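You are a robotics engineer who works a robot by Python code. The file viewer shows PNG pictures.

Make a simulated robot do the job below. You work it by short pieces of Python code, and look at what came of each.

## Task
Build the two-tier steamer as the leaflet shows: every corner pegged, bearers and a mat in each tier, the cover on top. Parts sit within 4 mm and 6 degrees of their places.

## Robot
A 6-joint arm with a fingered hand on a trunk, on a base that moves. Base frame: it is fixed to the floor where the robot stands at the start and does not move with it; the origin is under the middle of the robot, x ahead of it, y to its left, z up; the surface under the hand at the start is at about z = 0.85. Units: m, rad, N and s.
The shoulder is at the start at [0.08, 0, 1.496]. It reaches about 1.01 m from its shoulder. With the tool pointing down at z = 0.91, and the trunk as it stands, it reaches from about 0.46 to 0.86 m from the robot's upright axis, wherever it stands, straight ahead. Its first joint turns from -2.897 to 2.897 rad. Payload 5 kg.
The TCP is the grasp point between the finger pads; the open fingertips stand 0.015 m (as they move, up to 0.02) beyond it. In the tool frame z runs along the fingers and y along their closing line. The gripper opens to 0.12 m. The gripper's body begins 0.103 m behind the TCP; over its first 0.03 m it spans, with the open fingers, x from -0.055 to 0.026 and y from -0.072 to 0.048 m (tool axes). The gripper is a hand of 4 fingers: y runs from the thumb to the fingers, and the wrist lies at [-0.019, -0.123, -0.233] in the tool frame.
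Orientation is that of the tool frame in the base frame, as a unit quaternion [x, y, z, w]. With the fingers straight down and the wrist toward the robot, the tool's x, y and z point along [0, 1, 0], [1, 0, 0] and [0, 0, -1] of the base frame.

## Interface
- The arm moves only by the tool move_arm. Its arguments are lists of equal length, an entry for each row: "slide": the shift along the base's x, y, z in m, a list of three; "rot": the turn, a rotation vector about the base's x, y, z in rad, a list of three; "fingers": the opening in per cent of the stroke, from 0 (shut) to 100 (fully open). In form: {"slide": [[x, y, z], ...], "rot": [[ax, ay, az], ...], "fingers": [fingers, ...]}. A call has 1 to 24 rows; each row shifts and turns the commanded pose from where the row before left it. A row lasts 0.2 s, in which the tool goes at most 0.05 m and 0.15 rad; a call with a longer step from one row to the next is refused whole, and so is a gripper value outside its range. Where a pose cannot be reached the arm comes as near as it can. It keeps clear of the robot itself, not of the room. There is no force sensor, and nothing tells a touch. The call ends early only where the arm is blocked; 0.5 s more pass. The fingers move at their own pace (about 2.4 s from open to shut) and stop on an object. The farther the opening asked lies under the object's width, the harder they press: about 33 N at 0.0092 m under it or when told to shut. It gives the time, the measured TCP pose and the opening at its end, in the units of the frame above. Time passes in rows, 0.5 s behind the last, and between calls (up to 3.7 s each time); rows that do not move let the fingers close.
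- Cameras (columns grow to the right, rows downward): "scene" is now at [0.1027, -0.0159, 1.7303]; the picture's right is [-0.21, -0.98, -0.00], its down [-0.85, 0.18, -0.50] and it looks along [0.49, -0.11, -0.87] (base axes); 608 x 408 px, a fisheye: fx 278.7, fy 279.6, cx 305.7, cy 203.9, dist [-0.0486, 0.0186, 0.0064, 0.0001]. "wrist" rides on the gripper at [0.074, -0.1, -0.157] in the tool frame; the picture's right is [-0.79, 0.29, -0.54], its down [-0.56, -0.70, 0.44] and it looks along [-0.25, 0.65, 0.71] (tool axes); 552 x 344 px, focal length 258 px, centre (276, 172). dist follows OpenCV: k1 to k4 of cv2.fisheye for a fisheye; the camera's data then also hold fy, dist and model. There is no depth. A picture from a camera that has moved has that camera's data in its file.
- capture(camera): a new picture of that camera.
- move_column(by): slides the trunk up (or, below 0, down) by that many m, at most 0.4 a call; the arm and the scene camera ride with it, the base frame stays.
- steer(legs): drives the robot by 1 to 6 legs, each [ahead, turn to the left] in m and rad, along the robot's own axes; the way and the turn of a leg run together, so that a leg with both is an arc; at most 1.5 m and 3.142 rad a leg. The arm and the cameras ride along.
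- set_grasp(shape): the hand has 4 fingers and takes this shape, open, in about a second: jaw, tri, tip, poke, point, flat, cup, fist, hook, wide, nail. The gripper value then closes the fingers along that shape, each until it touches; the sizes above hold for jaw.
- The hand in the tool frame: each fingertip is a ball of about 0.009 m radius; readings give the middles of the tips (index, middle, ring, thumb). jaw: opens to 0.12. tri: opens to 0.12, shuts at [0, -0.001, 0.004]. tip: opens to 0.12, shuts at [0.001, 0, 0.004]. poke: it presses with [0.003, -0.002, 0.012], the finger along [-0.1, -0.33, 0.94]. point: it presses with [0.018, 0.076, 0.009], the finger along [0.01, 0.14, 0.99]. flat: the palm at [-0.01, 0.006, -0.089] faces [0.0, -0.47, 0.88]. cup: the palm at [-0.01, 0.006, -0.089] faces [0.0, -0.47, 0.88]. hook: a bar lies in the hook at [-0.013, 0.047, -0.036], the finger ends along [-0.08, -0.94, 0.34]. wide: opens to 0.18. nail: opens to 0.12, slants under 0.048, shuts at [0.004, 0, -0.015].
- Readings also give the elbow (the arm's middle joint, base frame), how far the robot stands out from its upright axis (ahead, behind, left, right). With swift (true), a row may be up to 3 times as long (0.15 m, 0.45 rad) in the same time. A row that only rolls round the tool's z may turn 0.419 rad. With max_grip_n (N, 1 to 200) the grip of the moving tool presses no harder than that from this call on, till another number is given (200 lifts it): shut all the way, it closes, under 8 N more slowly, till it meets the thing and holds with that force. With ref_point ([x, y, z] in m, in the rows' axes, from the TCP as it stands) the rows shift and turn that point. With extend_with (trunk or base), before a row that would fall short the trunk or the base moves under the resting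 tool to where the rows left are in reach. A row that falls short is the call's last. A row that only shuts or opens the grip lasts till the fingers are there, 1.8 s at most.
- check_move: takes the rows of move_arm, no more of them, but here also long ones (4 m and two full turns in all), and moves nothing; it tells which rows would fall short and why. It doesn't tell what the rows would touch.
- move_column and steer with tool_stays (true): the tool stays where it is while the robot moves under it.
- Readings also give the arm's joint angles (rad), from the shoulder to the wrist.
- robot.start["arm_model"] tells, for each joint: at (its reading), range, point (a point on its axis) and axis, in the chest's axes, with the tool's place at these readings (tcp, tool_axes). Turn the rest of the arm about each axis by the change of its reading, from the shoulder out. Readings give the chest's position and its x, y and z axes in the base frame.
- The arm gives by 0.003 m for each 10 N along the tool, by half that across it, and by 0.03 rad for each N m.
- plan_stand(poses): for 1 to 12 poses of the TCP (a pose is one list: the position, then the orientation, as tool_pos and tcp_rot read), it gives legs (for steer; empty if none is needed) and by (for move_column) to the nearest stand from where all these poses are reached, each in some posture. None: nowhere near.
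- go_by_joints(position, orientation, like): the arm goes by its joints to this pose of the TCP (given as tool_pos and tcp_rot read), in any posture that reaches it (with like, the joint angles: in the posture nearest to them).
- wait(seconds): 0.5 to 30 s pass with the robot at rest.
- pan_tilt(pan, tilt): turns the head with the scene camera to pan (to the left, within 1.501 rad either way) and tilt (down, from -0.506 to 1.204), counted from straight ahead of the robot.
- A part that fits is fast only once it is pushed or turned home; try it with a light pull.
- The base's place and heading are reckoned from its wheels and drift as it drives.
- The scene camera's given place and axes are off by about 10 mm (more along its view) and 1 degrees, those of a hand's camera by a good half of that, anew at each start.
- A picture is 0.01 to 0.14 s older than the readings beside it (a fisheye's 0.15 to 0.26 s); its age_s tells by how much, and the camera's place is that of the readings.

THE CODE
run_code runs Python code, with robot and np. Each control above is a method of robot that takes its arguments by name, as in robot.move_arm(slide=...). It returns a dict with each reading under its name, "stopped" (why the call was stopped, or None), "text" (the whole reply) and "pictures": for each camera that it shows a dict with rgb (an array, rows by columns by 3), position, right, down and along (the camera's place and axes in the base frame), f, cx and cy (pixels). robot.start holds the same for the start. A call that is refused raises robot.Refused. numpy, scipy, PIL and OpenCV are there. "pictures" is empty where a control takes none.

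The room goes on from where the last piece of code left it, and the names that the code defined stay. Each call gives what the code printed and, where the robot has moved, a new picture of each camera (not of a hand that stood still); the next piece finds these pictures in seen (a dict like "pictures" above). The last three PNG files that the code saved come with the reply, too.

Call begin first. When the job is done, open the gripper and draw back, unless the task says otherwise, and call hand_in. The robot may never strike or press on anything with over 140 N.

Request:
begin()

```text
The code runs in /workdir/runs/start0.
clock: 0.0
tool_pos: [0.6346, -0.3289, 1.1497]
tcp_rot: [0.707, 0.707, 0.001, 0.0]
grip_width: 0.1194
shape: jaw
fingertips: [[0.0086, 0.0681, 0.0042], [-0.0135, 0.0693, 0.0048], [-0.0366, 0.0686, 0.0], [0.0002, -0.0697, 0.0022]]
joint angles: [0.679, 0.632, 0.0, 1.649, 0.393, -1.738, -0.504]
elbow: [0.2921, -0.17, 1.1891]
trunk travel left (down, up): [-0.775, 0.065]
robot x, y, heading: [-0.0005, -0.0014, 0.003]
stands out: [0.726, 0.296, 0.338, 0.401]
chest position: [-0.0002, 0.0002, 1.4959]
chest axes: [[1.0, 0.0, -0.0001], [0.0, 1.0, 0.0001], [0.0001, -0.0001, 1.0]]
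head pan, tilt: [-0.213, 1.047]
at 0 s; pictures: scene, wrist
```

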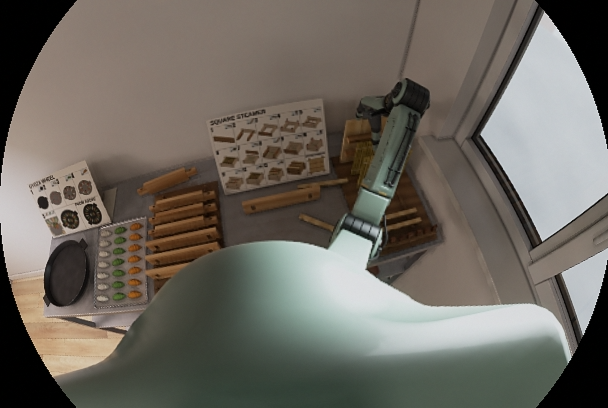

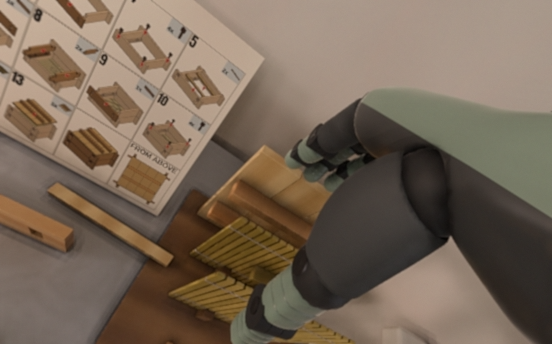

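```python
import numpy as np, cv2, time
from PIL import Image
s=robot.start
for k,v in s.items():
    if k not in('pictures','text'): print(k,v)
for c,p in s['pictures'].items():
    print(c,{k:(v if k!='rgb' else v.shape) for k,v in p.items()})
im=Image.fromarray(s['pictures']['scene']['rgb'])
im.crop((20,70,460,330)).resize((1760,1040),Image.LANCZOS).save('a.png')
print([m for m in dir(robot) if not m.startswith('_')])
```

```text
stopped None
clock 0.0
tool_pos [0.6346, -0.3289, 1.1497]
tcp_rot [0.707, 0.707, 0.001, 0.0]
grip_width 0.1194
shape jaw
fingertips [[0.0086, 0.0681, 0.0042], [-0.0135, 0.0693, 0.0048], [-0.0366, 0.0686, 0.0], [0.0002, -0.0697, 0.0022]]
joint angles [0.679, 0.632, 0.0, 1.649, 0.393, -1.738, -0.504]
elbow [0.2921, -0.17, 1.1891]
trunk travel left (down, up) [-0.775, 0.065]
robot x, y, heading [-0.0005, -0.0014, 0.003]
stands out [0.726, 0.296, 0.338, 0.401]
chest position [-0.0002, 0.0002, 1.4959]
chest axes [[1.0, 0.0, -0.0001], [0.0, 1.0, 0.0001], [0.0001, -0.0001, 1.0]]
head pan, tilt [-0.213, 1.047]
arm_model {'at': [0.67876, 0.63233, 0.0, 1.65003, 0.39287, -1.73835, -0.5037], 'range': [[-2.86234, 2.86234], [-1.15192, 2.16421], [0.0, 0.0], [0.03491, 2.56563], [-2.86234, 2.86234], [-2.00713, 2.00713], [-3.00197, 3.00197]], 'point': [[0.0798, 0.0002, 0.1051], [0.0799, 0.0002, 0.0001], [0.136, -0.0451, -0.0984], [0.2915, -0.1705, -0.3054], [0.3752, -0.2381, -0.2637], [0.5115, -0.348, -0.1128], [0.5536, -0.348, -0.1687]], 'axis': [[0.0001, -0.0001, -1.0], [-0.6278, -0.7783, 0.0], [0.0, 0.0, 0.0], [-0.6278, -0.7783, 0.0], [0.5895, -0.4755, 0.653], [-0.3855, -0.876, -0.2898], [0.6017, -0.0005, -0.7988]], 'slides': [False, False, False, False, False, False, False], 'tcp': [0.6344, -0.3287, -0.3458], 'tool_axes': [[-0.0001, 1.0, -0.0006], [1.0, 0.0001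, -0.0002], [-0.0002, -0.0006, -1.0]]}
scene {'position': array([ 0.1027, -0.0159,  1.7303]), 'right': array([-2.110e-01, -9.775e-01, -1.000e-04]), 'down': array([-0.8463,  0.1827, -0.5005]), 'along': array([ 0.4892, -0.1055, -0.8658]), 'f': 278.7, 'cx': 305.7, 'cy': 203.9, 'fy': 279.6, 'dist': array([-0.0486,  0.0186,  0.0064,  0.0001]), 'model': 'fisheye', 'age_s': 0.21, 'rgb': (408, 608, 3)}
wrist {'position': array([ 0.5357, -0.256 ,  1.3062]), 'right': array([ 0.2888, -0.7891,  0.5421]), 'down': array([-0.7018, -0.5597, -0.4407]), 'along': array([ 0.6513, -0.2531, -0.7154]), 'f': 258.0, 'cx': 276.0, 'cy': 172.0, 'age_s': 0.092, 'rgb': (344, 552, 3)}
['Refused', 'start']
at 0 s; pictures: a.png
```

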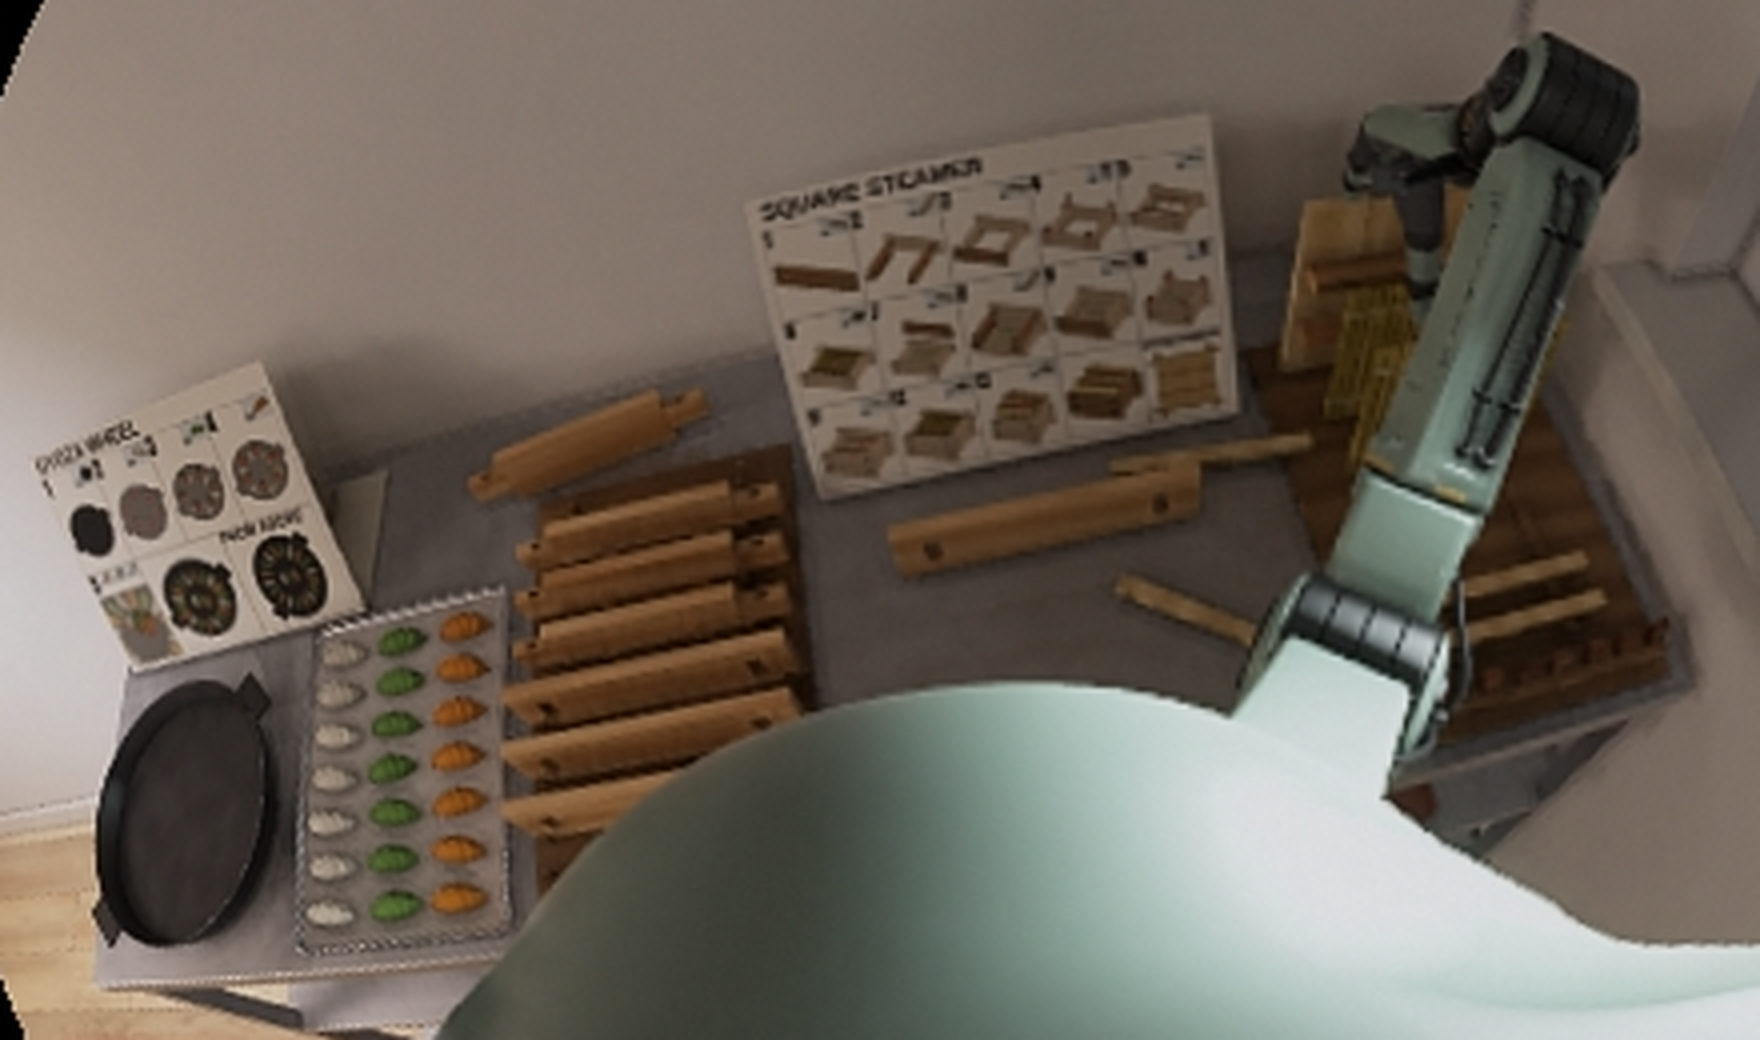

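```python
helper_src = r'''
import numpy as np, cv2, time, pickle
from PIL import Image, ImageDraw
from scipy.spatial.transform import Rotation as Rot
np.set_printoptions(precision=4, suppress=True, linewidth=160)
A=np.array
def unit(v):
    v=np.asarray(v,float); return v/np.linalg.norm(v)
def camR(p): return np.stack([p['right'],p['down'],p['along']],1)
def ray(p,uv):
    uv=np.asarray(uv,float)
    if p.get('model')=='fisheye':
        K=A([[p['f'],0,p['cx']],[0,p['fy'],p['cy']],[0,0,1.]])
        n=cv2.fisheye.undistortPoints(uv.reshape(1,1,2),K,np.asarray(p['dist'],float)).ravel()
        d=A([n[0],n[1],1.])
    else: d=A([(uv[0]-p['cx'])/p['f'],(uv[1]-p['cy'])/p['f'],1.])
    return unit(camR(p)@d)
def hit(p,uv,z):
    d=ray(p,uv); o=A(p['position']); return o+d*(z-o[2])/d[2]
def proj(p,X):
    X=np.asarray(X,float); sh=X.shape[:-1]
    c=(X.reshape(-1,3)-A(p['position']))@camR(p)
    if p.get('model')=='fisheye':
        r=np.hypot(c[:,0],c[:,1])+1e-12; th=np.arctan2(r,c[:,2]); k=p['dist']
        td=th*(1+k[0]*th**2+k[1]*th**4+k[2]*th**6+k[3]*th**8)
        uv=np.stack([p['f']*td*c[:,0]/r+p['cx'],p['fy']*td*c[:,1]/r+p['cy']],1)
    else:
        zz=np.maximum(c[:,2],1e-6)
        uv=np.stack([p['f']*c[:,0]/zz+p['cx'],p['f']*c[:,1]/zz+p['cy']],1)
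    return uv.reshape(sh+(2,))
def tri(obs):
    M=np.zeros((3,3)); b=np.zeros(3)
    for p,uv in obs:
        d=ray(p,uv); P=np.eye(3)-np.outer(d,d); M+=P; b+=P@A(p['position'])
    X=np.linalg.solve(M,b)
    return X,[np.round(proj(p,X)-A(uv),1).tolist() for p,uv in obs]
'''
exec(helper_src)
open('helpers.py','w').write(helper_src)
sc=s['pictures']['scene']; wr=s['pictures']['wrist']
def z2(u,v): return (20+u/4,70+v/4)
for n,uv in dict(leafBL=(820,500),leafBR=(1240,415),railL=(905,575),railR=(1200,510),tblFL=(100,985),tblFR=(1690,685),tblBL=(330,470),rackBR=(790,445),rackBL=(540,500),rackFL=(538,890),b1a=(1120,590),b2a=(1110,468),b2b=(1312,440),looseL=(480,495),looseR=(705,410),rrBL=(1245,350),pegR=(1660,630),pegL=(1490,680)).items():
    print(n,hit(sc,z2(*uv),0.85))
print(tri([(sc,z2(1210,115)),(wr,(265,57))]))
print(tri([(sc,z2(1240,415)),(wr,(158,214))]))
print(tri([(sc,z2(1312,440)),(wr,(168,261))]))
```

```text
leafBL [0.7041 0.1718 0.85  ]
leafBR [ 0.713 -0.245  0.85 ]
railL [0.6054 0.097  0.85  ]
railR [ 0.6156 -0.1807  0.85  ]
tblFL [0.2853 1.1203 0.85  ]
tblFR [ 0.3353 -0.5886  0.85  ]
tblBL [0.8959 0.8153 0.85  ]
rackBR [0.7765 0.1997 0.85  ]
rackBL [0.7759 0.4871 0.85  ]
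rackFL [0.3598 0.477  0.85  ]
b1a [ 0.55   -0.0916  0.85  ]
b2a [ 0.6787 -0.1084  0.85  ]
b2b [ 0.6699 -0.3064  0.85  ]
looseL [0.8014 0.5688 0.85  ]
looseR [0.845  0.2932 0.85  ]
rrBL [ 0.792  -0.2717  0.85  ]
pegR [ 0.3961 -0.5803  0.85  ]
pegL [ 0.3915 -0.3924  0.85  ]
(array([ 0.8594, -0.2425,  1.1161]), [[0.8, -1.4], [-4.2, 1.5]])
(array([ 0.7182, -0.2479,  0.8414]), [[0.2, 0.1], [-0.1, -0.6]])
(array([ 0.6495, -0.2989,  0.8795]), [[0.7, 0.2], [-0.8, -1.6]])
at 0 s; pictures: none, as the robot has not moved
```

```python
motion_src = r'''
R0=A([[0,1,0],[1,0,0],[0,0,-1.]])  # columns: tool x,y,z in base
class S: pass
def upd(r):
    S.r=r; S.p=A(r['tool_pos'],float); S.R=Rot.from_quat(r['tcp_rot']).as_matrix(); S.w=r['grip_width']
    if r.get('pictures'): S.pics=r['pictures']
    if r.get('stopped'): print('STOPPED:',r['stopped'])
    return r
def Rz(d): return Rot.from_rotvec([0,0,np.radians(d)]).as_matrix()
def Ry(d): return Rot.from_rotvec([0,np.radians(d),0]).as_matrix()
def Rx(d): return Rot.from_rotvec([np.radians(d),0,0]).as_matrix()
def rows_to(p0,Ra,p,R,step,rstep):
    d=A(p,float)-p0; rv=Rot.from_matrix(R@Ra.T).as_rotvec()
    n=int(max(1,np.ceil(np.linalg.norm(d)/step-1e-9),np.ceil(np.linalg.norm(rv)/rstep-1e-9)))
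    return [(d/n).tolist()]*n,[(rv/n).tolist()]*n
def send(sl,ro,fi,**kw):
    for i in range(0,len(sl),24):
        r=upd(robot.move_arm(slide=sl[i:i+24],rot=ro[i:i+24],fingers=fi[i:i+24],**kw))
        S.f=fi[i:i+24][-1]
        if r.get('stopped'):
            S.cp=S.p.copy(); S.cR=S.R.copy(); return False
        for a,b in zip(sl[i:i+24],ro[i:i+24]):
            S.cp=S.cp+A(a); S.cR=Rot.from_rotvec(b).as_matrix()@S.cR
    return True
def go(p=None,R=None,f=None,step=0.04,rstep=0.12,hold=0,quiet=False,**kw):
    p=S.cp if p is None else A(p,float); R=S.cR if R is None else R; f=S.f if f is None else f
    sl,ro=rows_to(S.cp,S.cR,p,R,step,rstep)
    sl=sl+[[0,0,0]]*hold; ro=ro+[[0,0,0]]*hold
    ok=send(sl,ro,[float(f)]*len(sl),**kw)
    if not quiet: st()
    return ok
def rel(d,**kw): return go(S.cp+A(d,float),**kw)
def st():
    print('t %.1f p'%S.r['clock'],S.p,'err mm',np.round((S.p-S.cp)*1000,1),'rot err deg',np.round(np.degrees(Rot.from_matrix(S.R@S.cR.T).as_rotvec()),2),'w',S.w)
def chk(p,R,f=None):
    sl,ro=rows_to(S.cp,S.cR,p,R,0.15,0.3)
    return robot.check_move(slide=sl,rot=ro,fingers=[S.f if f is None else f]*len(sl))['text']
def cap(c='wrist'):
    r=robot.capture(camera=c); return r['pictures'][c]
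def save(img,name,sc=2,box=None):
    if isinstance(img,dict): img=img['rgb']
    im=Image.fromarray(np.asarray(img).astype(np.uint8))
    if box: im=im.crop(box)
    im.resize((int(im.width*sc),int(im.height*sc)),Image.BICUBIC).save(name)
def rectify(p,O,U,V,w,h,res=0.0005):
    u,v=np.meshgrid(np.arange(int(w/res))*res,np.arange(int(h/res))*res)
    X=A(O)+u[...,None]*A(U)+v[...,None]*A(V)
    uv=proj(p,X).astype(np.float32)
    return cv2.remap(np.ascontiguousarray(p['rgb']),uv[...,0],uv[...,1],cv2.INTER_CUBIC)
CAMP=A([0.074,-0.1,-0.157])
'''
exec(motion_src); open('motion.py','w').write(motion_src)
upd(robot.start); S.cp=S.p.copy(); S.cR=S.R.copy(); S.f=100
print(chk([0.63,-0.05,1.10],R0))
go([0.63,-0.05,1.15],R0)
go([0.64,-0.05,1.04],R0)
P={}
P['l0']=cap()
LO=A([0.8594,0.175,1.116]); LU=unit([0.009,-0.42,0]); LV=unit([0.713-0.8594,0,0.845-1.116])
save(rectify(P['l0'],LO-0.02*LU-0.02*LV,LU,LV,0.46,0.35,0.0004),'a.png',1)
print(S.r['text'])
```

```text
every row is in reach
fingertips at the last pose, as now bent (base frame): [[0.698, -0.042, 1.096], [0.699, -0.064, 1.095], [0.699, -0.086, 1.1], [0.561, -0.05, 1.098]]
t 2.0 p [ 0.6272 -0.0527  1.1479] err mm [-2.8 -2.7 -2.1] rot err deg [-0.08 -0.08  0.  ] w 0.1197
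t 3.1 p [ 0.6378 -0.0532  1.0402] err mm [-2.2 -3.2  0.2] rot err deg [0.08 0.24 0.  ] w 0.1198
clock: 3.1
tool_pos: [0.6378, -0.0532, 1.0402]
tcp_rot: [0.707, 0.707, -0.001, -0.002]
grip_width: 0.1198
shape: jaw
fingertips: [[0.0086, 0.0681, 0.0042], [-0.0135, 0.0693, 0.0048], [-0.0366, 0.0686, 0.0], [-0.0009, -0.0698, 0.0025]]
joint angles: [0.164, 0.255, 0.0, 1.922, 0.098, -1.539, -0.134]
elbow: [0.2177, -0.023, 1.1102]
joints allow a turn about the tool's z of: [1.396, -1.396]
trunk travel left (down, up): [-0.775, 0.065]
robot x, y, heading: [-0.0005, -0.0014, 0.003]
stands out: [0.73, 0.296, 0.338, 0.338]
chest position: [-0.0002, 0.0002, 1.4965]
chest axes: [[1.0, 0.0, -0.0001], [0.0, 1.0, 0.0], [0.0001, 0.0, 1.0]]
head pan, tilt: [-0.213, 1.047]
at 3 s; pictures: scene, wrist, a.png
```

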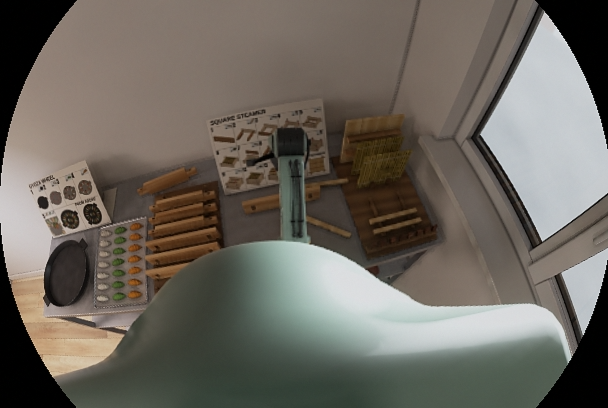

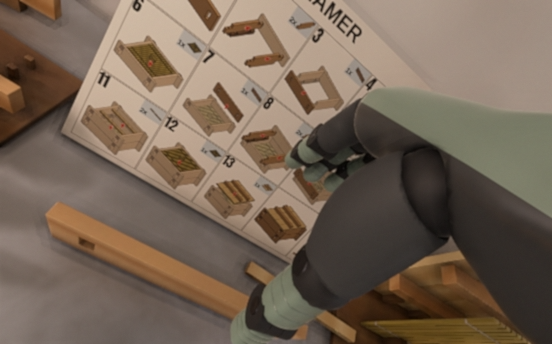

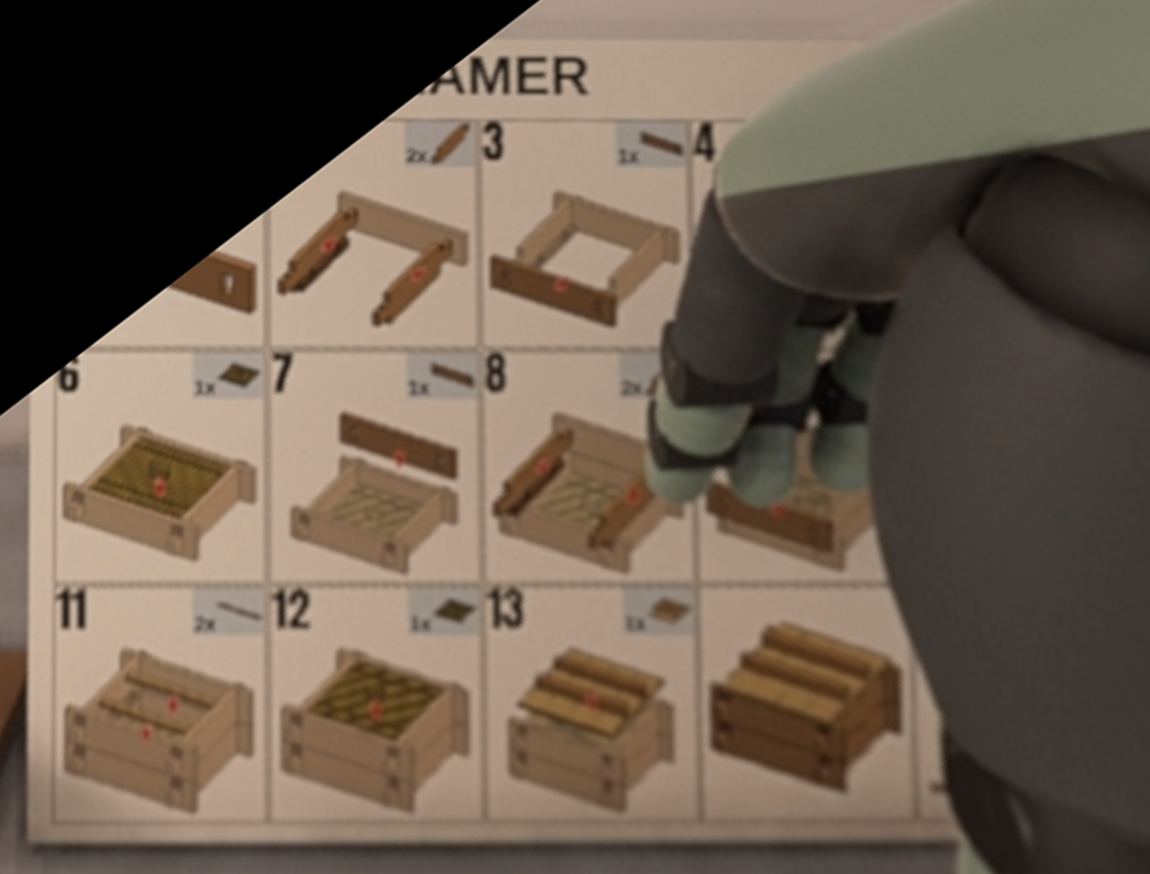

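```python
r=robot.capture(camera='wrist'); print(r['text'])
LN=np.cross(LU,LV); LN=LN if LN[0]<0 else -LN
print(LN)
HAND=A([[x,y,z] for x in(-0.06,0.029) for y in (-0.08,0.088) for z in(-0.155,0.014)]+[[0.1,-0.12,-0.157],[0.1,-0.08,-0.13]])
Rv=Rz(-45)@R0
def pose_for(T,R,uv,dist):
    Rc=A([[-0.79,0.29,-0.54],[-0.56,-0.70,0.44],[-0.25,0.65,0.71]]).T
    d=R@unit(Rc@A([(uv[0]-276)/258,(uv[1]-172)/258,1]))
    c=A(T)-d*dist
    return c-R@CAMP
for (u,v) in [(0.09,0.08),(0.21,0.08),(0.34,0.08),(0.09,0.22),(0.21,0.22),(0.34,0.22)]:
    T=LO+u*LU+v*LV
    for Rv in [Rz(-45)@R0, Ry(-20)@Rz(-45)@R0,Ry(-20)@Rz(-30)@R0]:
        p=pose_for(T,Rv,(140,150),0.24)
        H=p+HAND@Rv.T
        print(u,v,p,'clear',((H-LO)@LN).min().round(3),'zmin',H[:,2].min().round(3))
```

```text
taken
[-0.8796 -0.0188  0.4752]
0.09 0.08 [0.7257 0.0135 1.0923] clear 0.031 zmin 1.078
0.09 0.08 [0.7156 0.0135 1.0561] clear 0.036 zmin 1.009
0.09 0.08 [ 0.7361 -0.0093  1.0635] clear 0.017 zmin 1.016
0.21 0.08 [ 0.7282 -0.1064  1.0923] clear 0.031 zmin 1.078
0.21 0.08 [ 0.7182 -0.1064  1.0561] clear 0.036 zmin 1.009
0.21 0.08 [ 0.7387 -0.1293  1.0635] clear 0.017 zmin 1.016
0.34 0.08 [ 0.731  -0.2364  1.0923] clear 0.031 zmin 1.078
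0.34 0.08 [ 0.721  -0.2364  1.0561] clear 0.036 zmin 1.009
0.34 0.08 [ 0.7415 -0.2592  1.0635] clear 0.017 zmin 1.016
0.09 0.22 [0.6591 0.0135 0.9691] clear 0.031 zmin 0.955
0.09 0.22 [0.6491 0.0135 0.9329] clear 0.036 zmin 0.886
0.09 0.22 [ 0.6696 -0.0093  0.9404] clear 0.017 zmin 0.893
0.21 0.22 [ 0.6617 -0.1064  0.9691] clear 0.031 zmin 0.955
0.21 0.22 [ 0.6516 -0.1064  0.9329] clear 0.036 zmin 0.886
0.21 0.22 [ 0.6721 -0.1293  0.9404] clear 0.017 zmin 0.893
0.34 0.22 [ 0.6645 -0.2364  0.9691] clear 0.031 zmin 0.955
0.34 0.22 [ 0.6544 -0.2364  0.9329] clear 0.036 zmin 0.886
0.34 0.22 [ 0.6749 -0.2592  0.9404] clear 0.017 zmin 0.893
at 3 s; pictures: none, as the robot has not moved
```

```python
Rv=Rz(-45)@R0
def lview(u,v,name):
    T=LO+u*LU+v*LV
    p=pose_for(T,Rv,(140,150),0.245)
    go(p,Rv,hold=2)
    P[name]=cap()
    return rectify(P[name],T-0.125*LU-0.10*LV,LU,LV,0.25,0.2,0.00025)
go([0.64,0.0,1.09],Rv)
save(lview(0.085,0.09,'l1'),'a.png',1)
save(lview(0.22,0.09,'l2'),'b.png',1)
save(lview(0.31,0.09,'l3'),'c.png',1)
```

```text
t 4.8 p [0.6384 0.0009 1.088 ] err mm [-1.6  0.9 -2. ] rot err deg [-0.12 -0.3  -0.33] w 0.1198
t 6.0 p [0.7167 0.0154 1.088 ] err mm [-1.7 -4.2  0.3] rot err deg [ 0.06  0.15 -0.23] w 0.1198
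t 7.6 p [ 0.7208 -0.1186  1.0862] err mm [-0.5 -3.2 -1.5] rot err deg [ 0.06  0.15 -0.23] w 0.1198
t 8.9 p [ 0.7224 -0.2051  1.0858] err mm [-0.8  0.2 -1.9] rot err deg [ 0.06  0.15 -0.23] w 0.1198
at 9 s; pictures: scene, wrist, a.png, b.png, c.png
```

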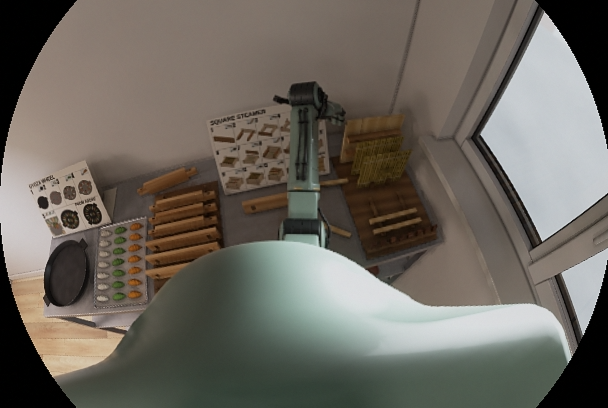

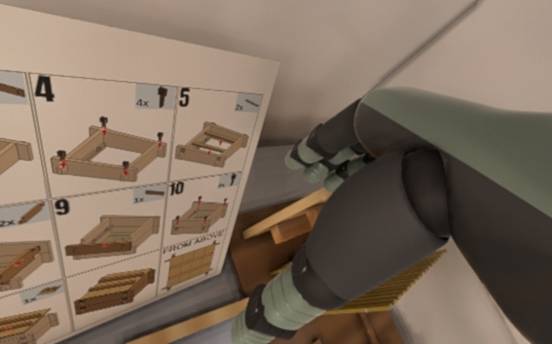

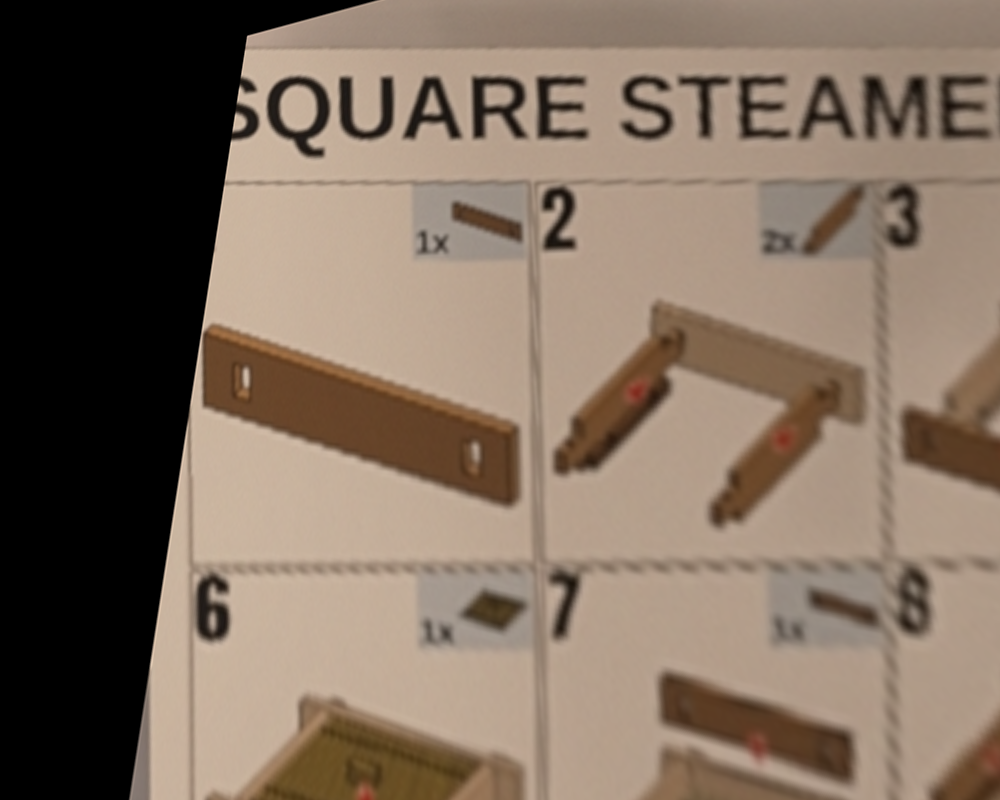

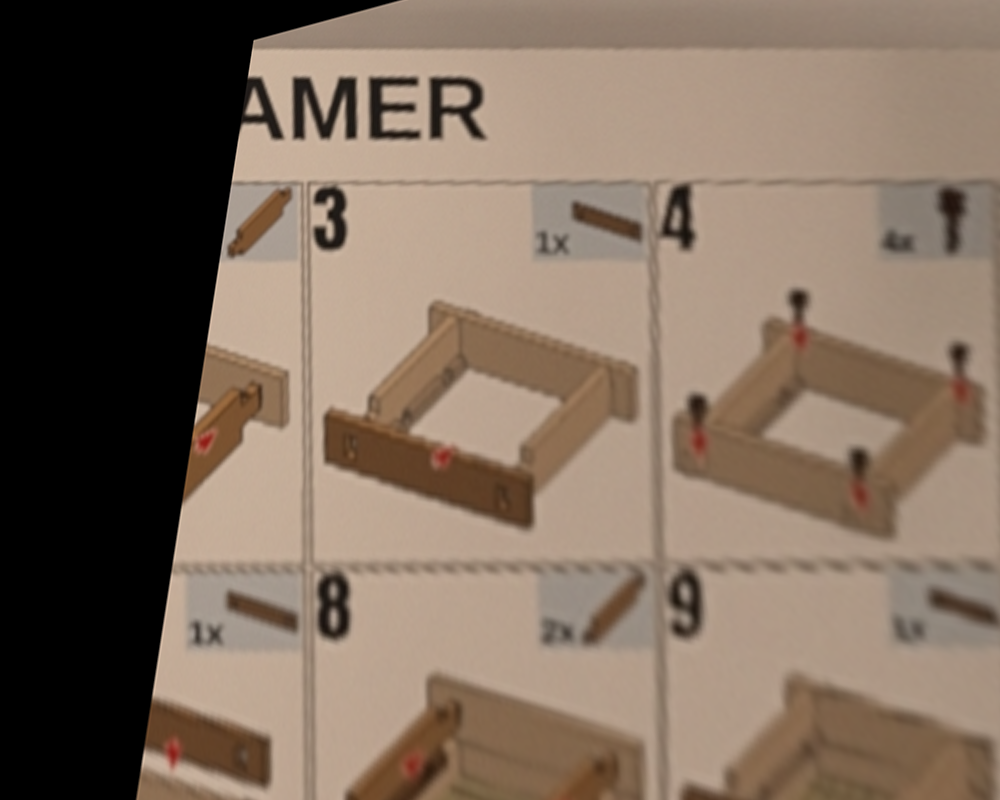

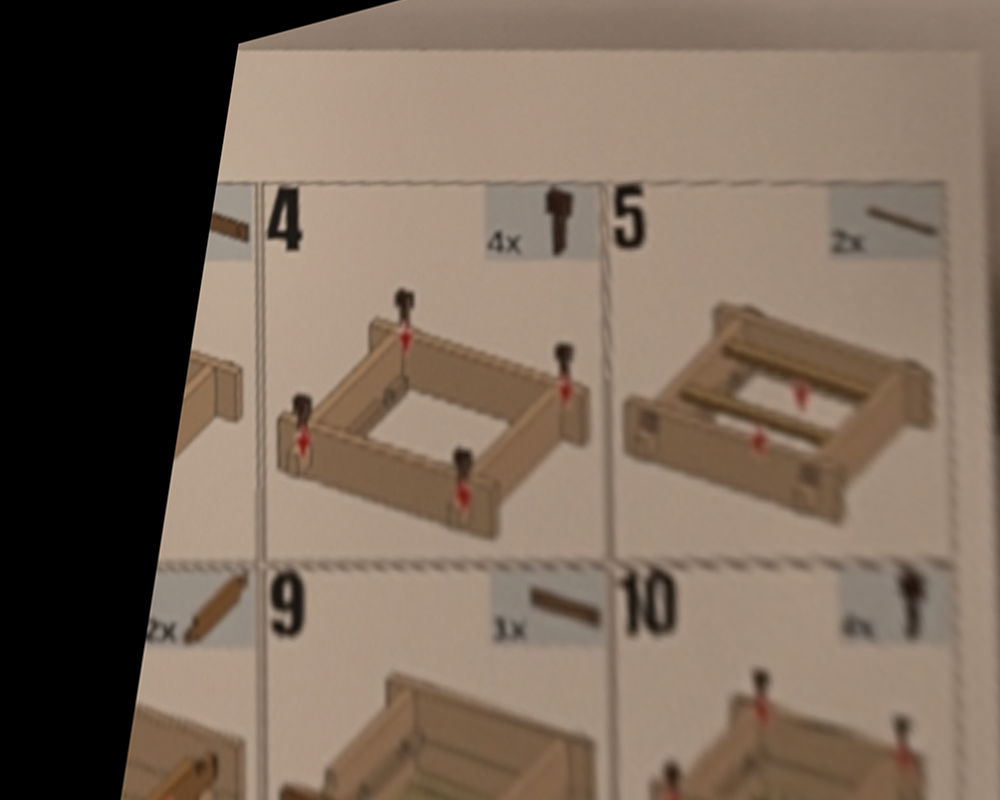

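```python
go([0.70,0.02,1.088])
def lview2(u,v,name):
    T=LO+u*LU+v*LV
    p=pose_for(T,Rv,(140,150),0.245)
    go(p,Rv,hold=2)
    P[name]=cap()
    return rectify(P[name],T-0.075*LU-0.08*LV,LU,LV,0.25,0.18,0.00025)
save(lview2(0.07,0.21,'l4'),'a.png',1)
save(lview2(0.22,0.21,'l5'),'b.png',1)
go([0.66,-0.12,1.03])
go([0.66,-0.17,1.02],hold=2)
P['l6']=cap()
save(rectify(P['l6'],LO+0.24*LU+0.13*LV,LU,LV,0.2,0.18,0.00025),'c.png',1)
```

```text
t 10.7 p [0.6958 0.0184 1.0852] err mm [-4.2 -1.6 -2.8] rot err deg [ 0.06  0.15 -0.23] w 0.1198
t 11.9 p [0.6578 0.0325 0.9815] err mm [-3.2 -2.1 -0.7] rot err deg [ 0.06  0.15 -0.23] w 0.1198
t 13.3 p [ 0.6645 -0.1175  0.9795] err mm [ 0.2 -2.1 -2.7] rot err deg [ 0.06  0.15 -0.23] w 0.1198
t 14.1 p [ 0.6583 -0.119   1.0277] err mm [-1.7  1.  -2.3] rot err deg [ 0.21  0.09 -0.23] w 0.1198
t 15.0 p [ 0.6586 -0.168   1.0209] err mm [-1.4  2.   0.9] rot err deg [ 0.06  0.15 -0.23] w 0.1198
at 15 s; pictures: scene, wrist, a.png, b.png, c.png
```

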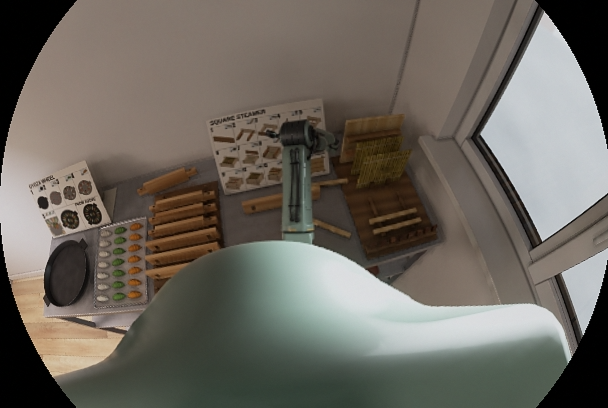

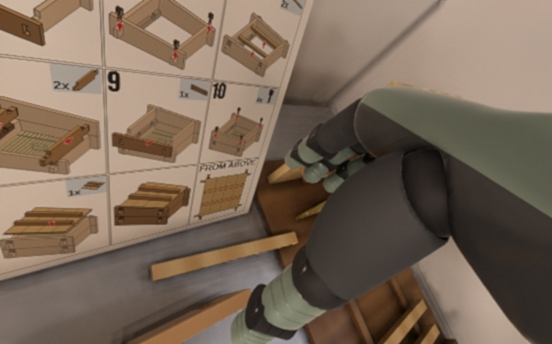

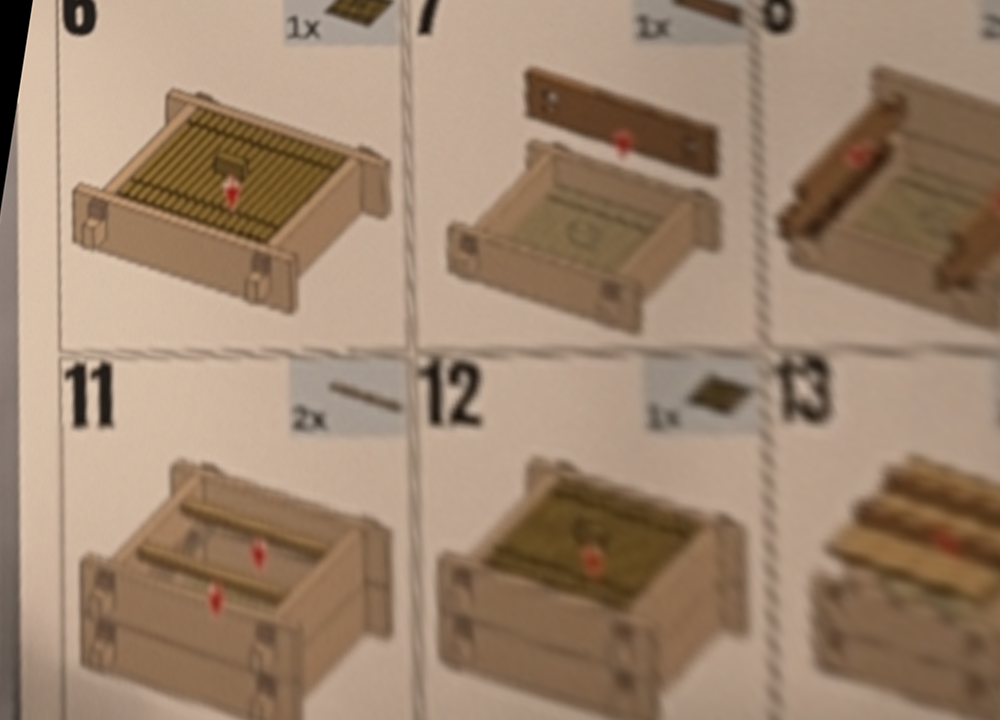

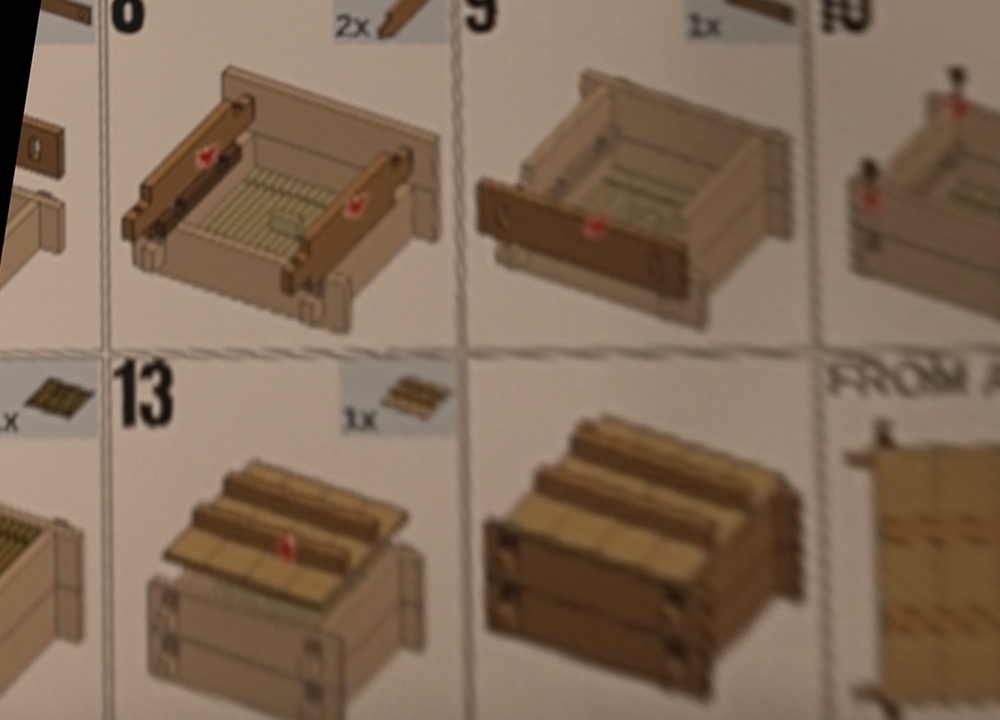

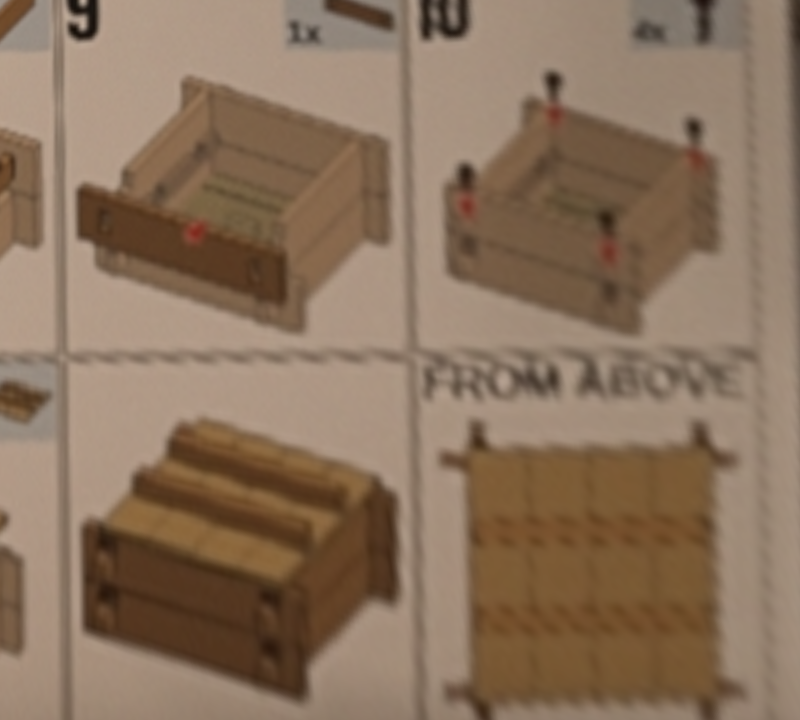

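```python
def snap(name):
    p=cap(); p=dict(p); p['cp']=S.cp.copy(); p['cR']=S.cR.copy(); p['mp']=S.p.copy(); p['mR']=S.R.copy(); p['j']=S.r['joint angles']; P[name]=p; return p
go([0.58,-0.12,1.06],R0)
go([0.50,-0.17,1.02],R0,hold=2); p=snap('c1'); save(p,'a.png',2)
print(S.R.T@(p['position']-S.p), S.R.T@camR(p))
go([0.50,0.0,1.06],R0)
go([0.48,0.2,1.04],R0,hold=2); p=snap('r1'); save(p,'b.png',2)
print(S.R.T@(p['position']-S.p), S.R.T@camR(p))
go([0.66,0.22,1.04],R0,hold=2); p=snap('r2'); save(p,'c.png',2)
print(S.R.T@(p['position']-S.p), S.R.T@camR(p))
```

```text
t 16.9 p [ 0.5793 -0.1206  1.0583] err mm [-0.7 -0.6 -1.7] rot err deg [-0.41 -0.08  0.32] w 0.1198
t 18.1 p [ 0.4979 -0.1688  1.0203] err mm [-2.1  1.2  0.3] rot err deg [-0.16 -0.    0.16] w 0.1198
[ 0.0737 -0.0997 -0.158 ] [[-0.7893 -0.5602 -0.2514]
 [ 0.2897 -0.7008  0.6519]
 [-0.5415  0.4417  0.7154]]
t 19.7 p [0.4998 0.0011 1.0573] err mm [-0.2  1.1 -2.7] rot err deg [-0.32  0.16  0.16] w 0.1198
t 21.5 p [0.4812 0.2003 1.0402] err mm [1.2 0.3 0.2] rot err deg [-0.16  0.16  0.16] w 0.1198
[ 0.0729 -0.0994 -0.1574] [[-0.7915 -0.5568 -0.2518]
 [ 0.2864 -0.702   0.6519]
 [-0.5398  0.4439  0.7153]]
t 23.2 p [0.6614 0.2181 1.038 ] err mm [ 1.4 -1.9 -2. ] rot err deg [-0.08  0.08  0.16] w 0.1197
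[ 0.0739 -0.1014 -0.1579] [[-0.7879 -0.5604 -0.2551]
 [ 0.2879 -0.7016  0.6518]
 [-0.5443  0.4401  0.7141]]
at 23 s; pictures: scene, wrist, a.png, b.png, c.png
```

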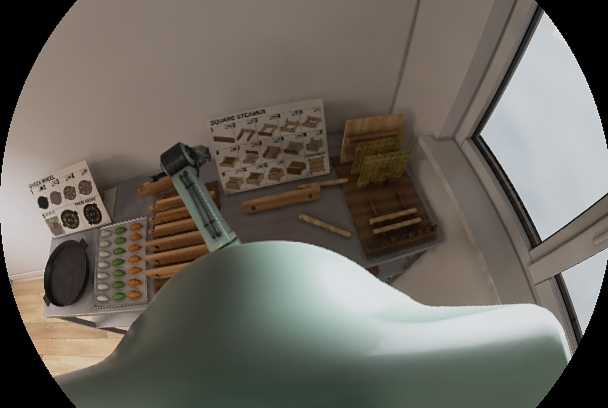

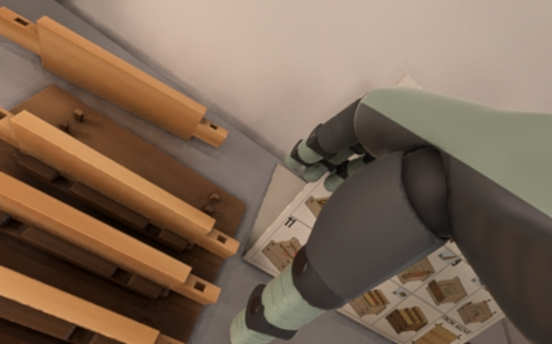

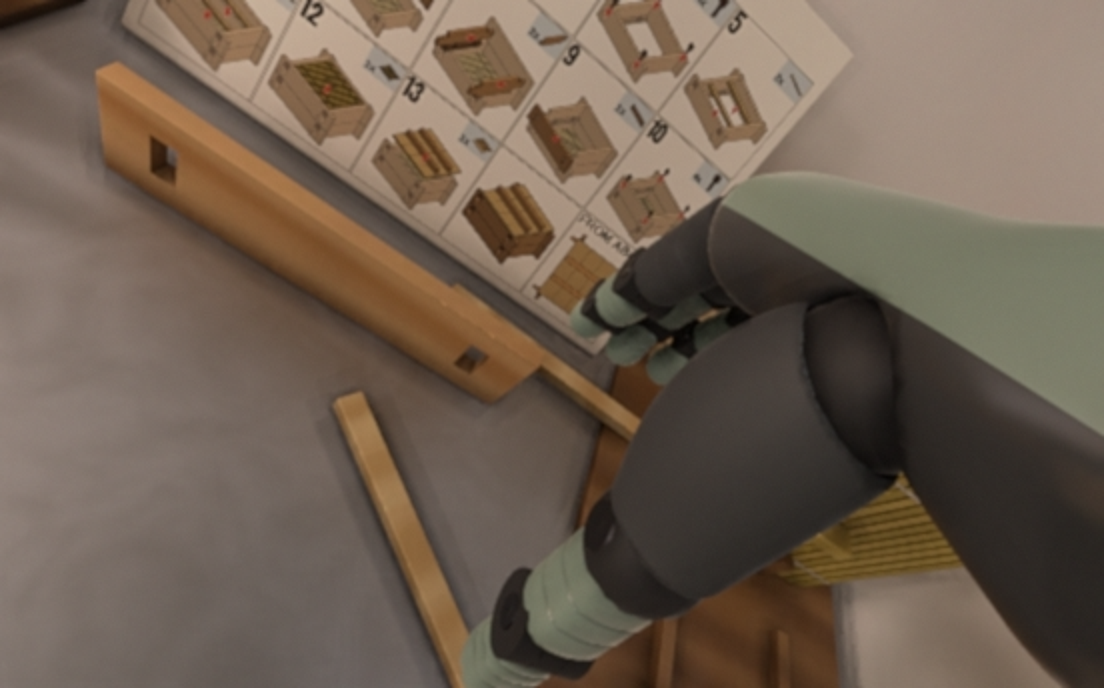

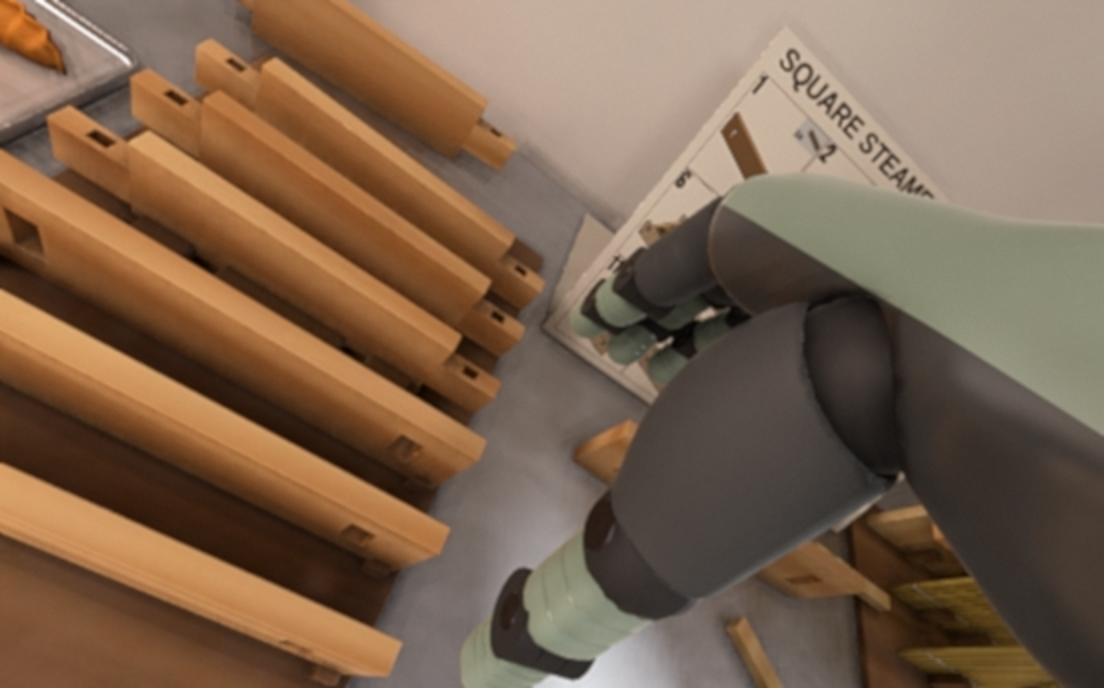

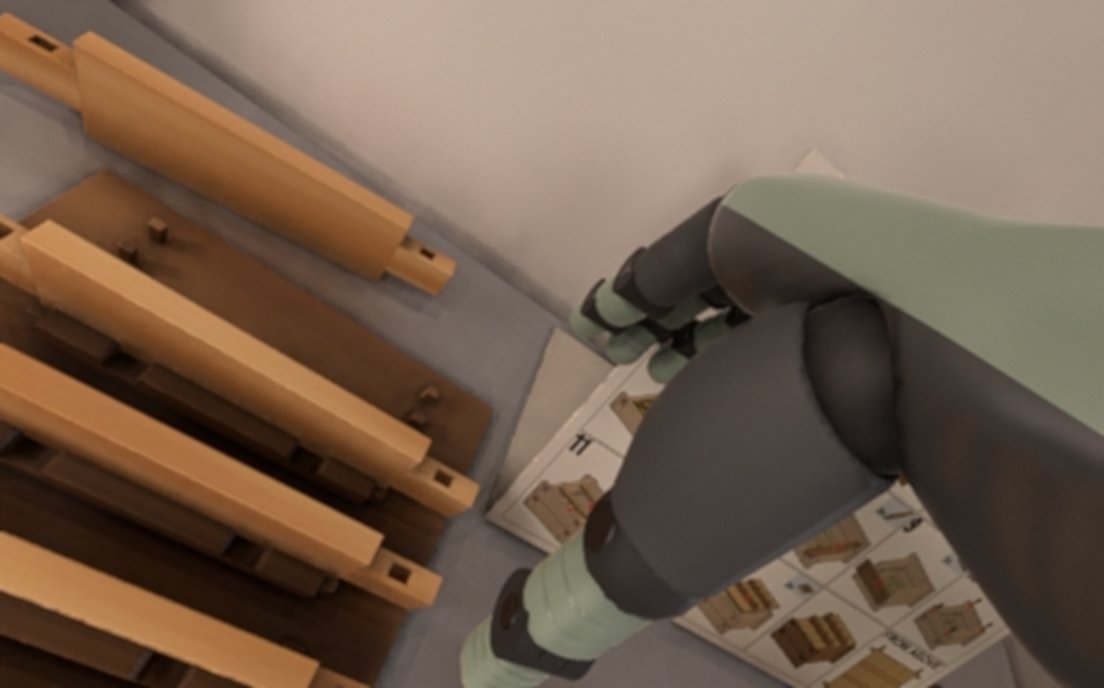

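```python
go([0.52,0.0,1.10],R0,quiet=True)
go([0.44,-0.36,1.10],Rz(-45)@R0,hold=2); p=snap('q1'); save(p,'a.png',2)
go([0.42,-0.56,1.10],Rz(-45)@R0,hold=2); p=snap('q2'); save(p,'b.png',2)
print(chk([0.36,-0.60,1.02],Rz(-30)@R0))
go([0.34,-0.58,1.03],Rz(-30)@R0,hold=2); p=snap('q3'); save(p,'c.png',2)
for k in ['c1','r1','r2','q1','q2','q3']:
    p=P[k]; print(k,p['cR'].T@(p['position']-p['cp']), p['mR'].T@(p['position']-p['mp']), np.degrees(Rot.from_matrix((p['cR'].T@camR(p))@(P['c1']['cR'].T@camR(P['c1'])).T).as_rotvec()))
```

```text
t 27.6 p [ 0.4362 -0.3599  1.0988] err mm [-3.8  0.1 -1.2] rot err deg [-0.06 -0.15 -0.08] w 0.1197
t 29.4 p [ 0.4185 -0.5613  1.1004] err mm [-1.5 -1.3  0.4] rot err deg [ 0.15 -0.06 -0.08] w 0.1197
every row is in reach
fingertips at the last pose, as now bent (base frame): [[0.422, -0.627, 1.015], [0.412, -0.647, 1.014], [0.402, -0.666, 1.019], [0.299, -0.565, 1.017]]
t 30.8 p [ 0.3534 -0.582   1.0723] err mm [13.4 -2.  42.3] rot err deg [-6.75 -8.27  2.14] w 0.1195
c1 [ 0.0751 -0.102  -0.1581] [ 0.0737 -0.0997 -0.158 ] [-0. -0.  0.]
r1 [ 0.0734 -0.098  -0.1577] [ 0.0729 -0.0994 -0.1574] [0.0947 0.1423 0.1879]
r2 [ 0.0719 -0.1    -0.1559] [ 0.0739 -0.1014 -0.1579] [ 0.0498 -0.1179  0.1065]
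q1 [ 0.0713 -0.1018 -0.1568] [ 0.074  -0.0987 -0.1582] [-0.1152  0.1683  0.1931]
q2 [ 0.0725 -0.0989 -0.1596] [ 0.0747 -0.0991 -0.1589] [-0.1532  0.121   0.2464]
q3 [ 0.0782 -0.116  -0.1776] [ 0.073  -0.0988 -0.1585] [-10.6187  -1.5971  -2.0515]
at 31 s; pictures: scene, wrist, a.png, b.png, c.png
```

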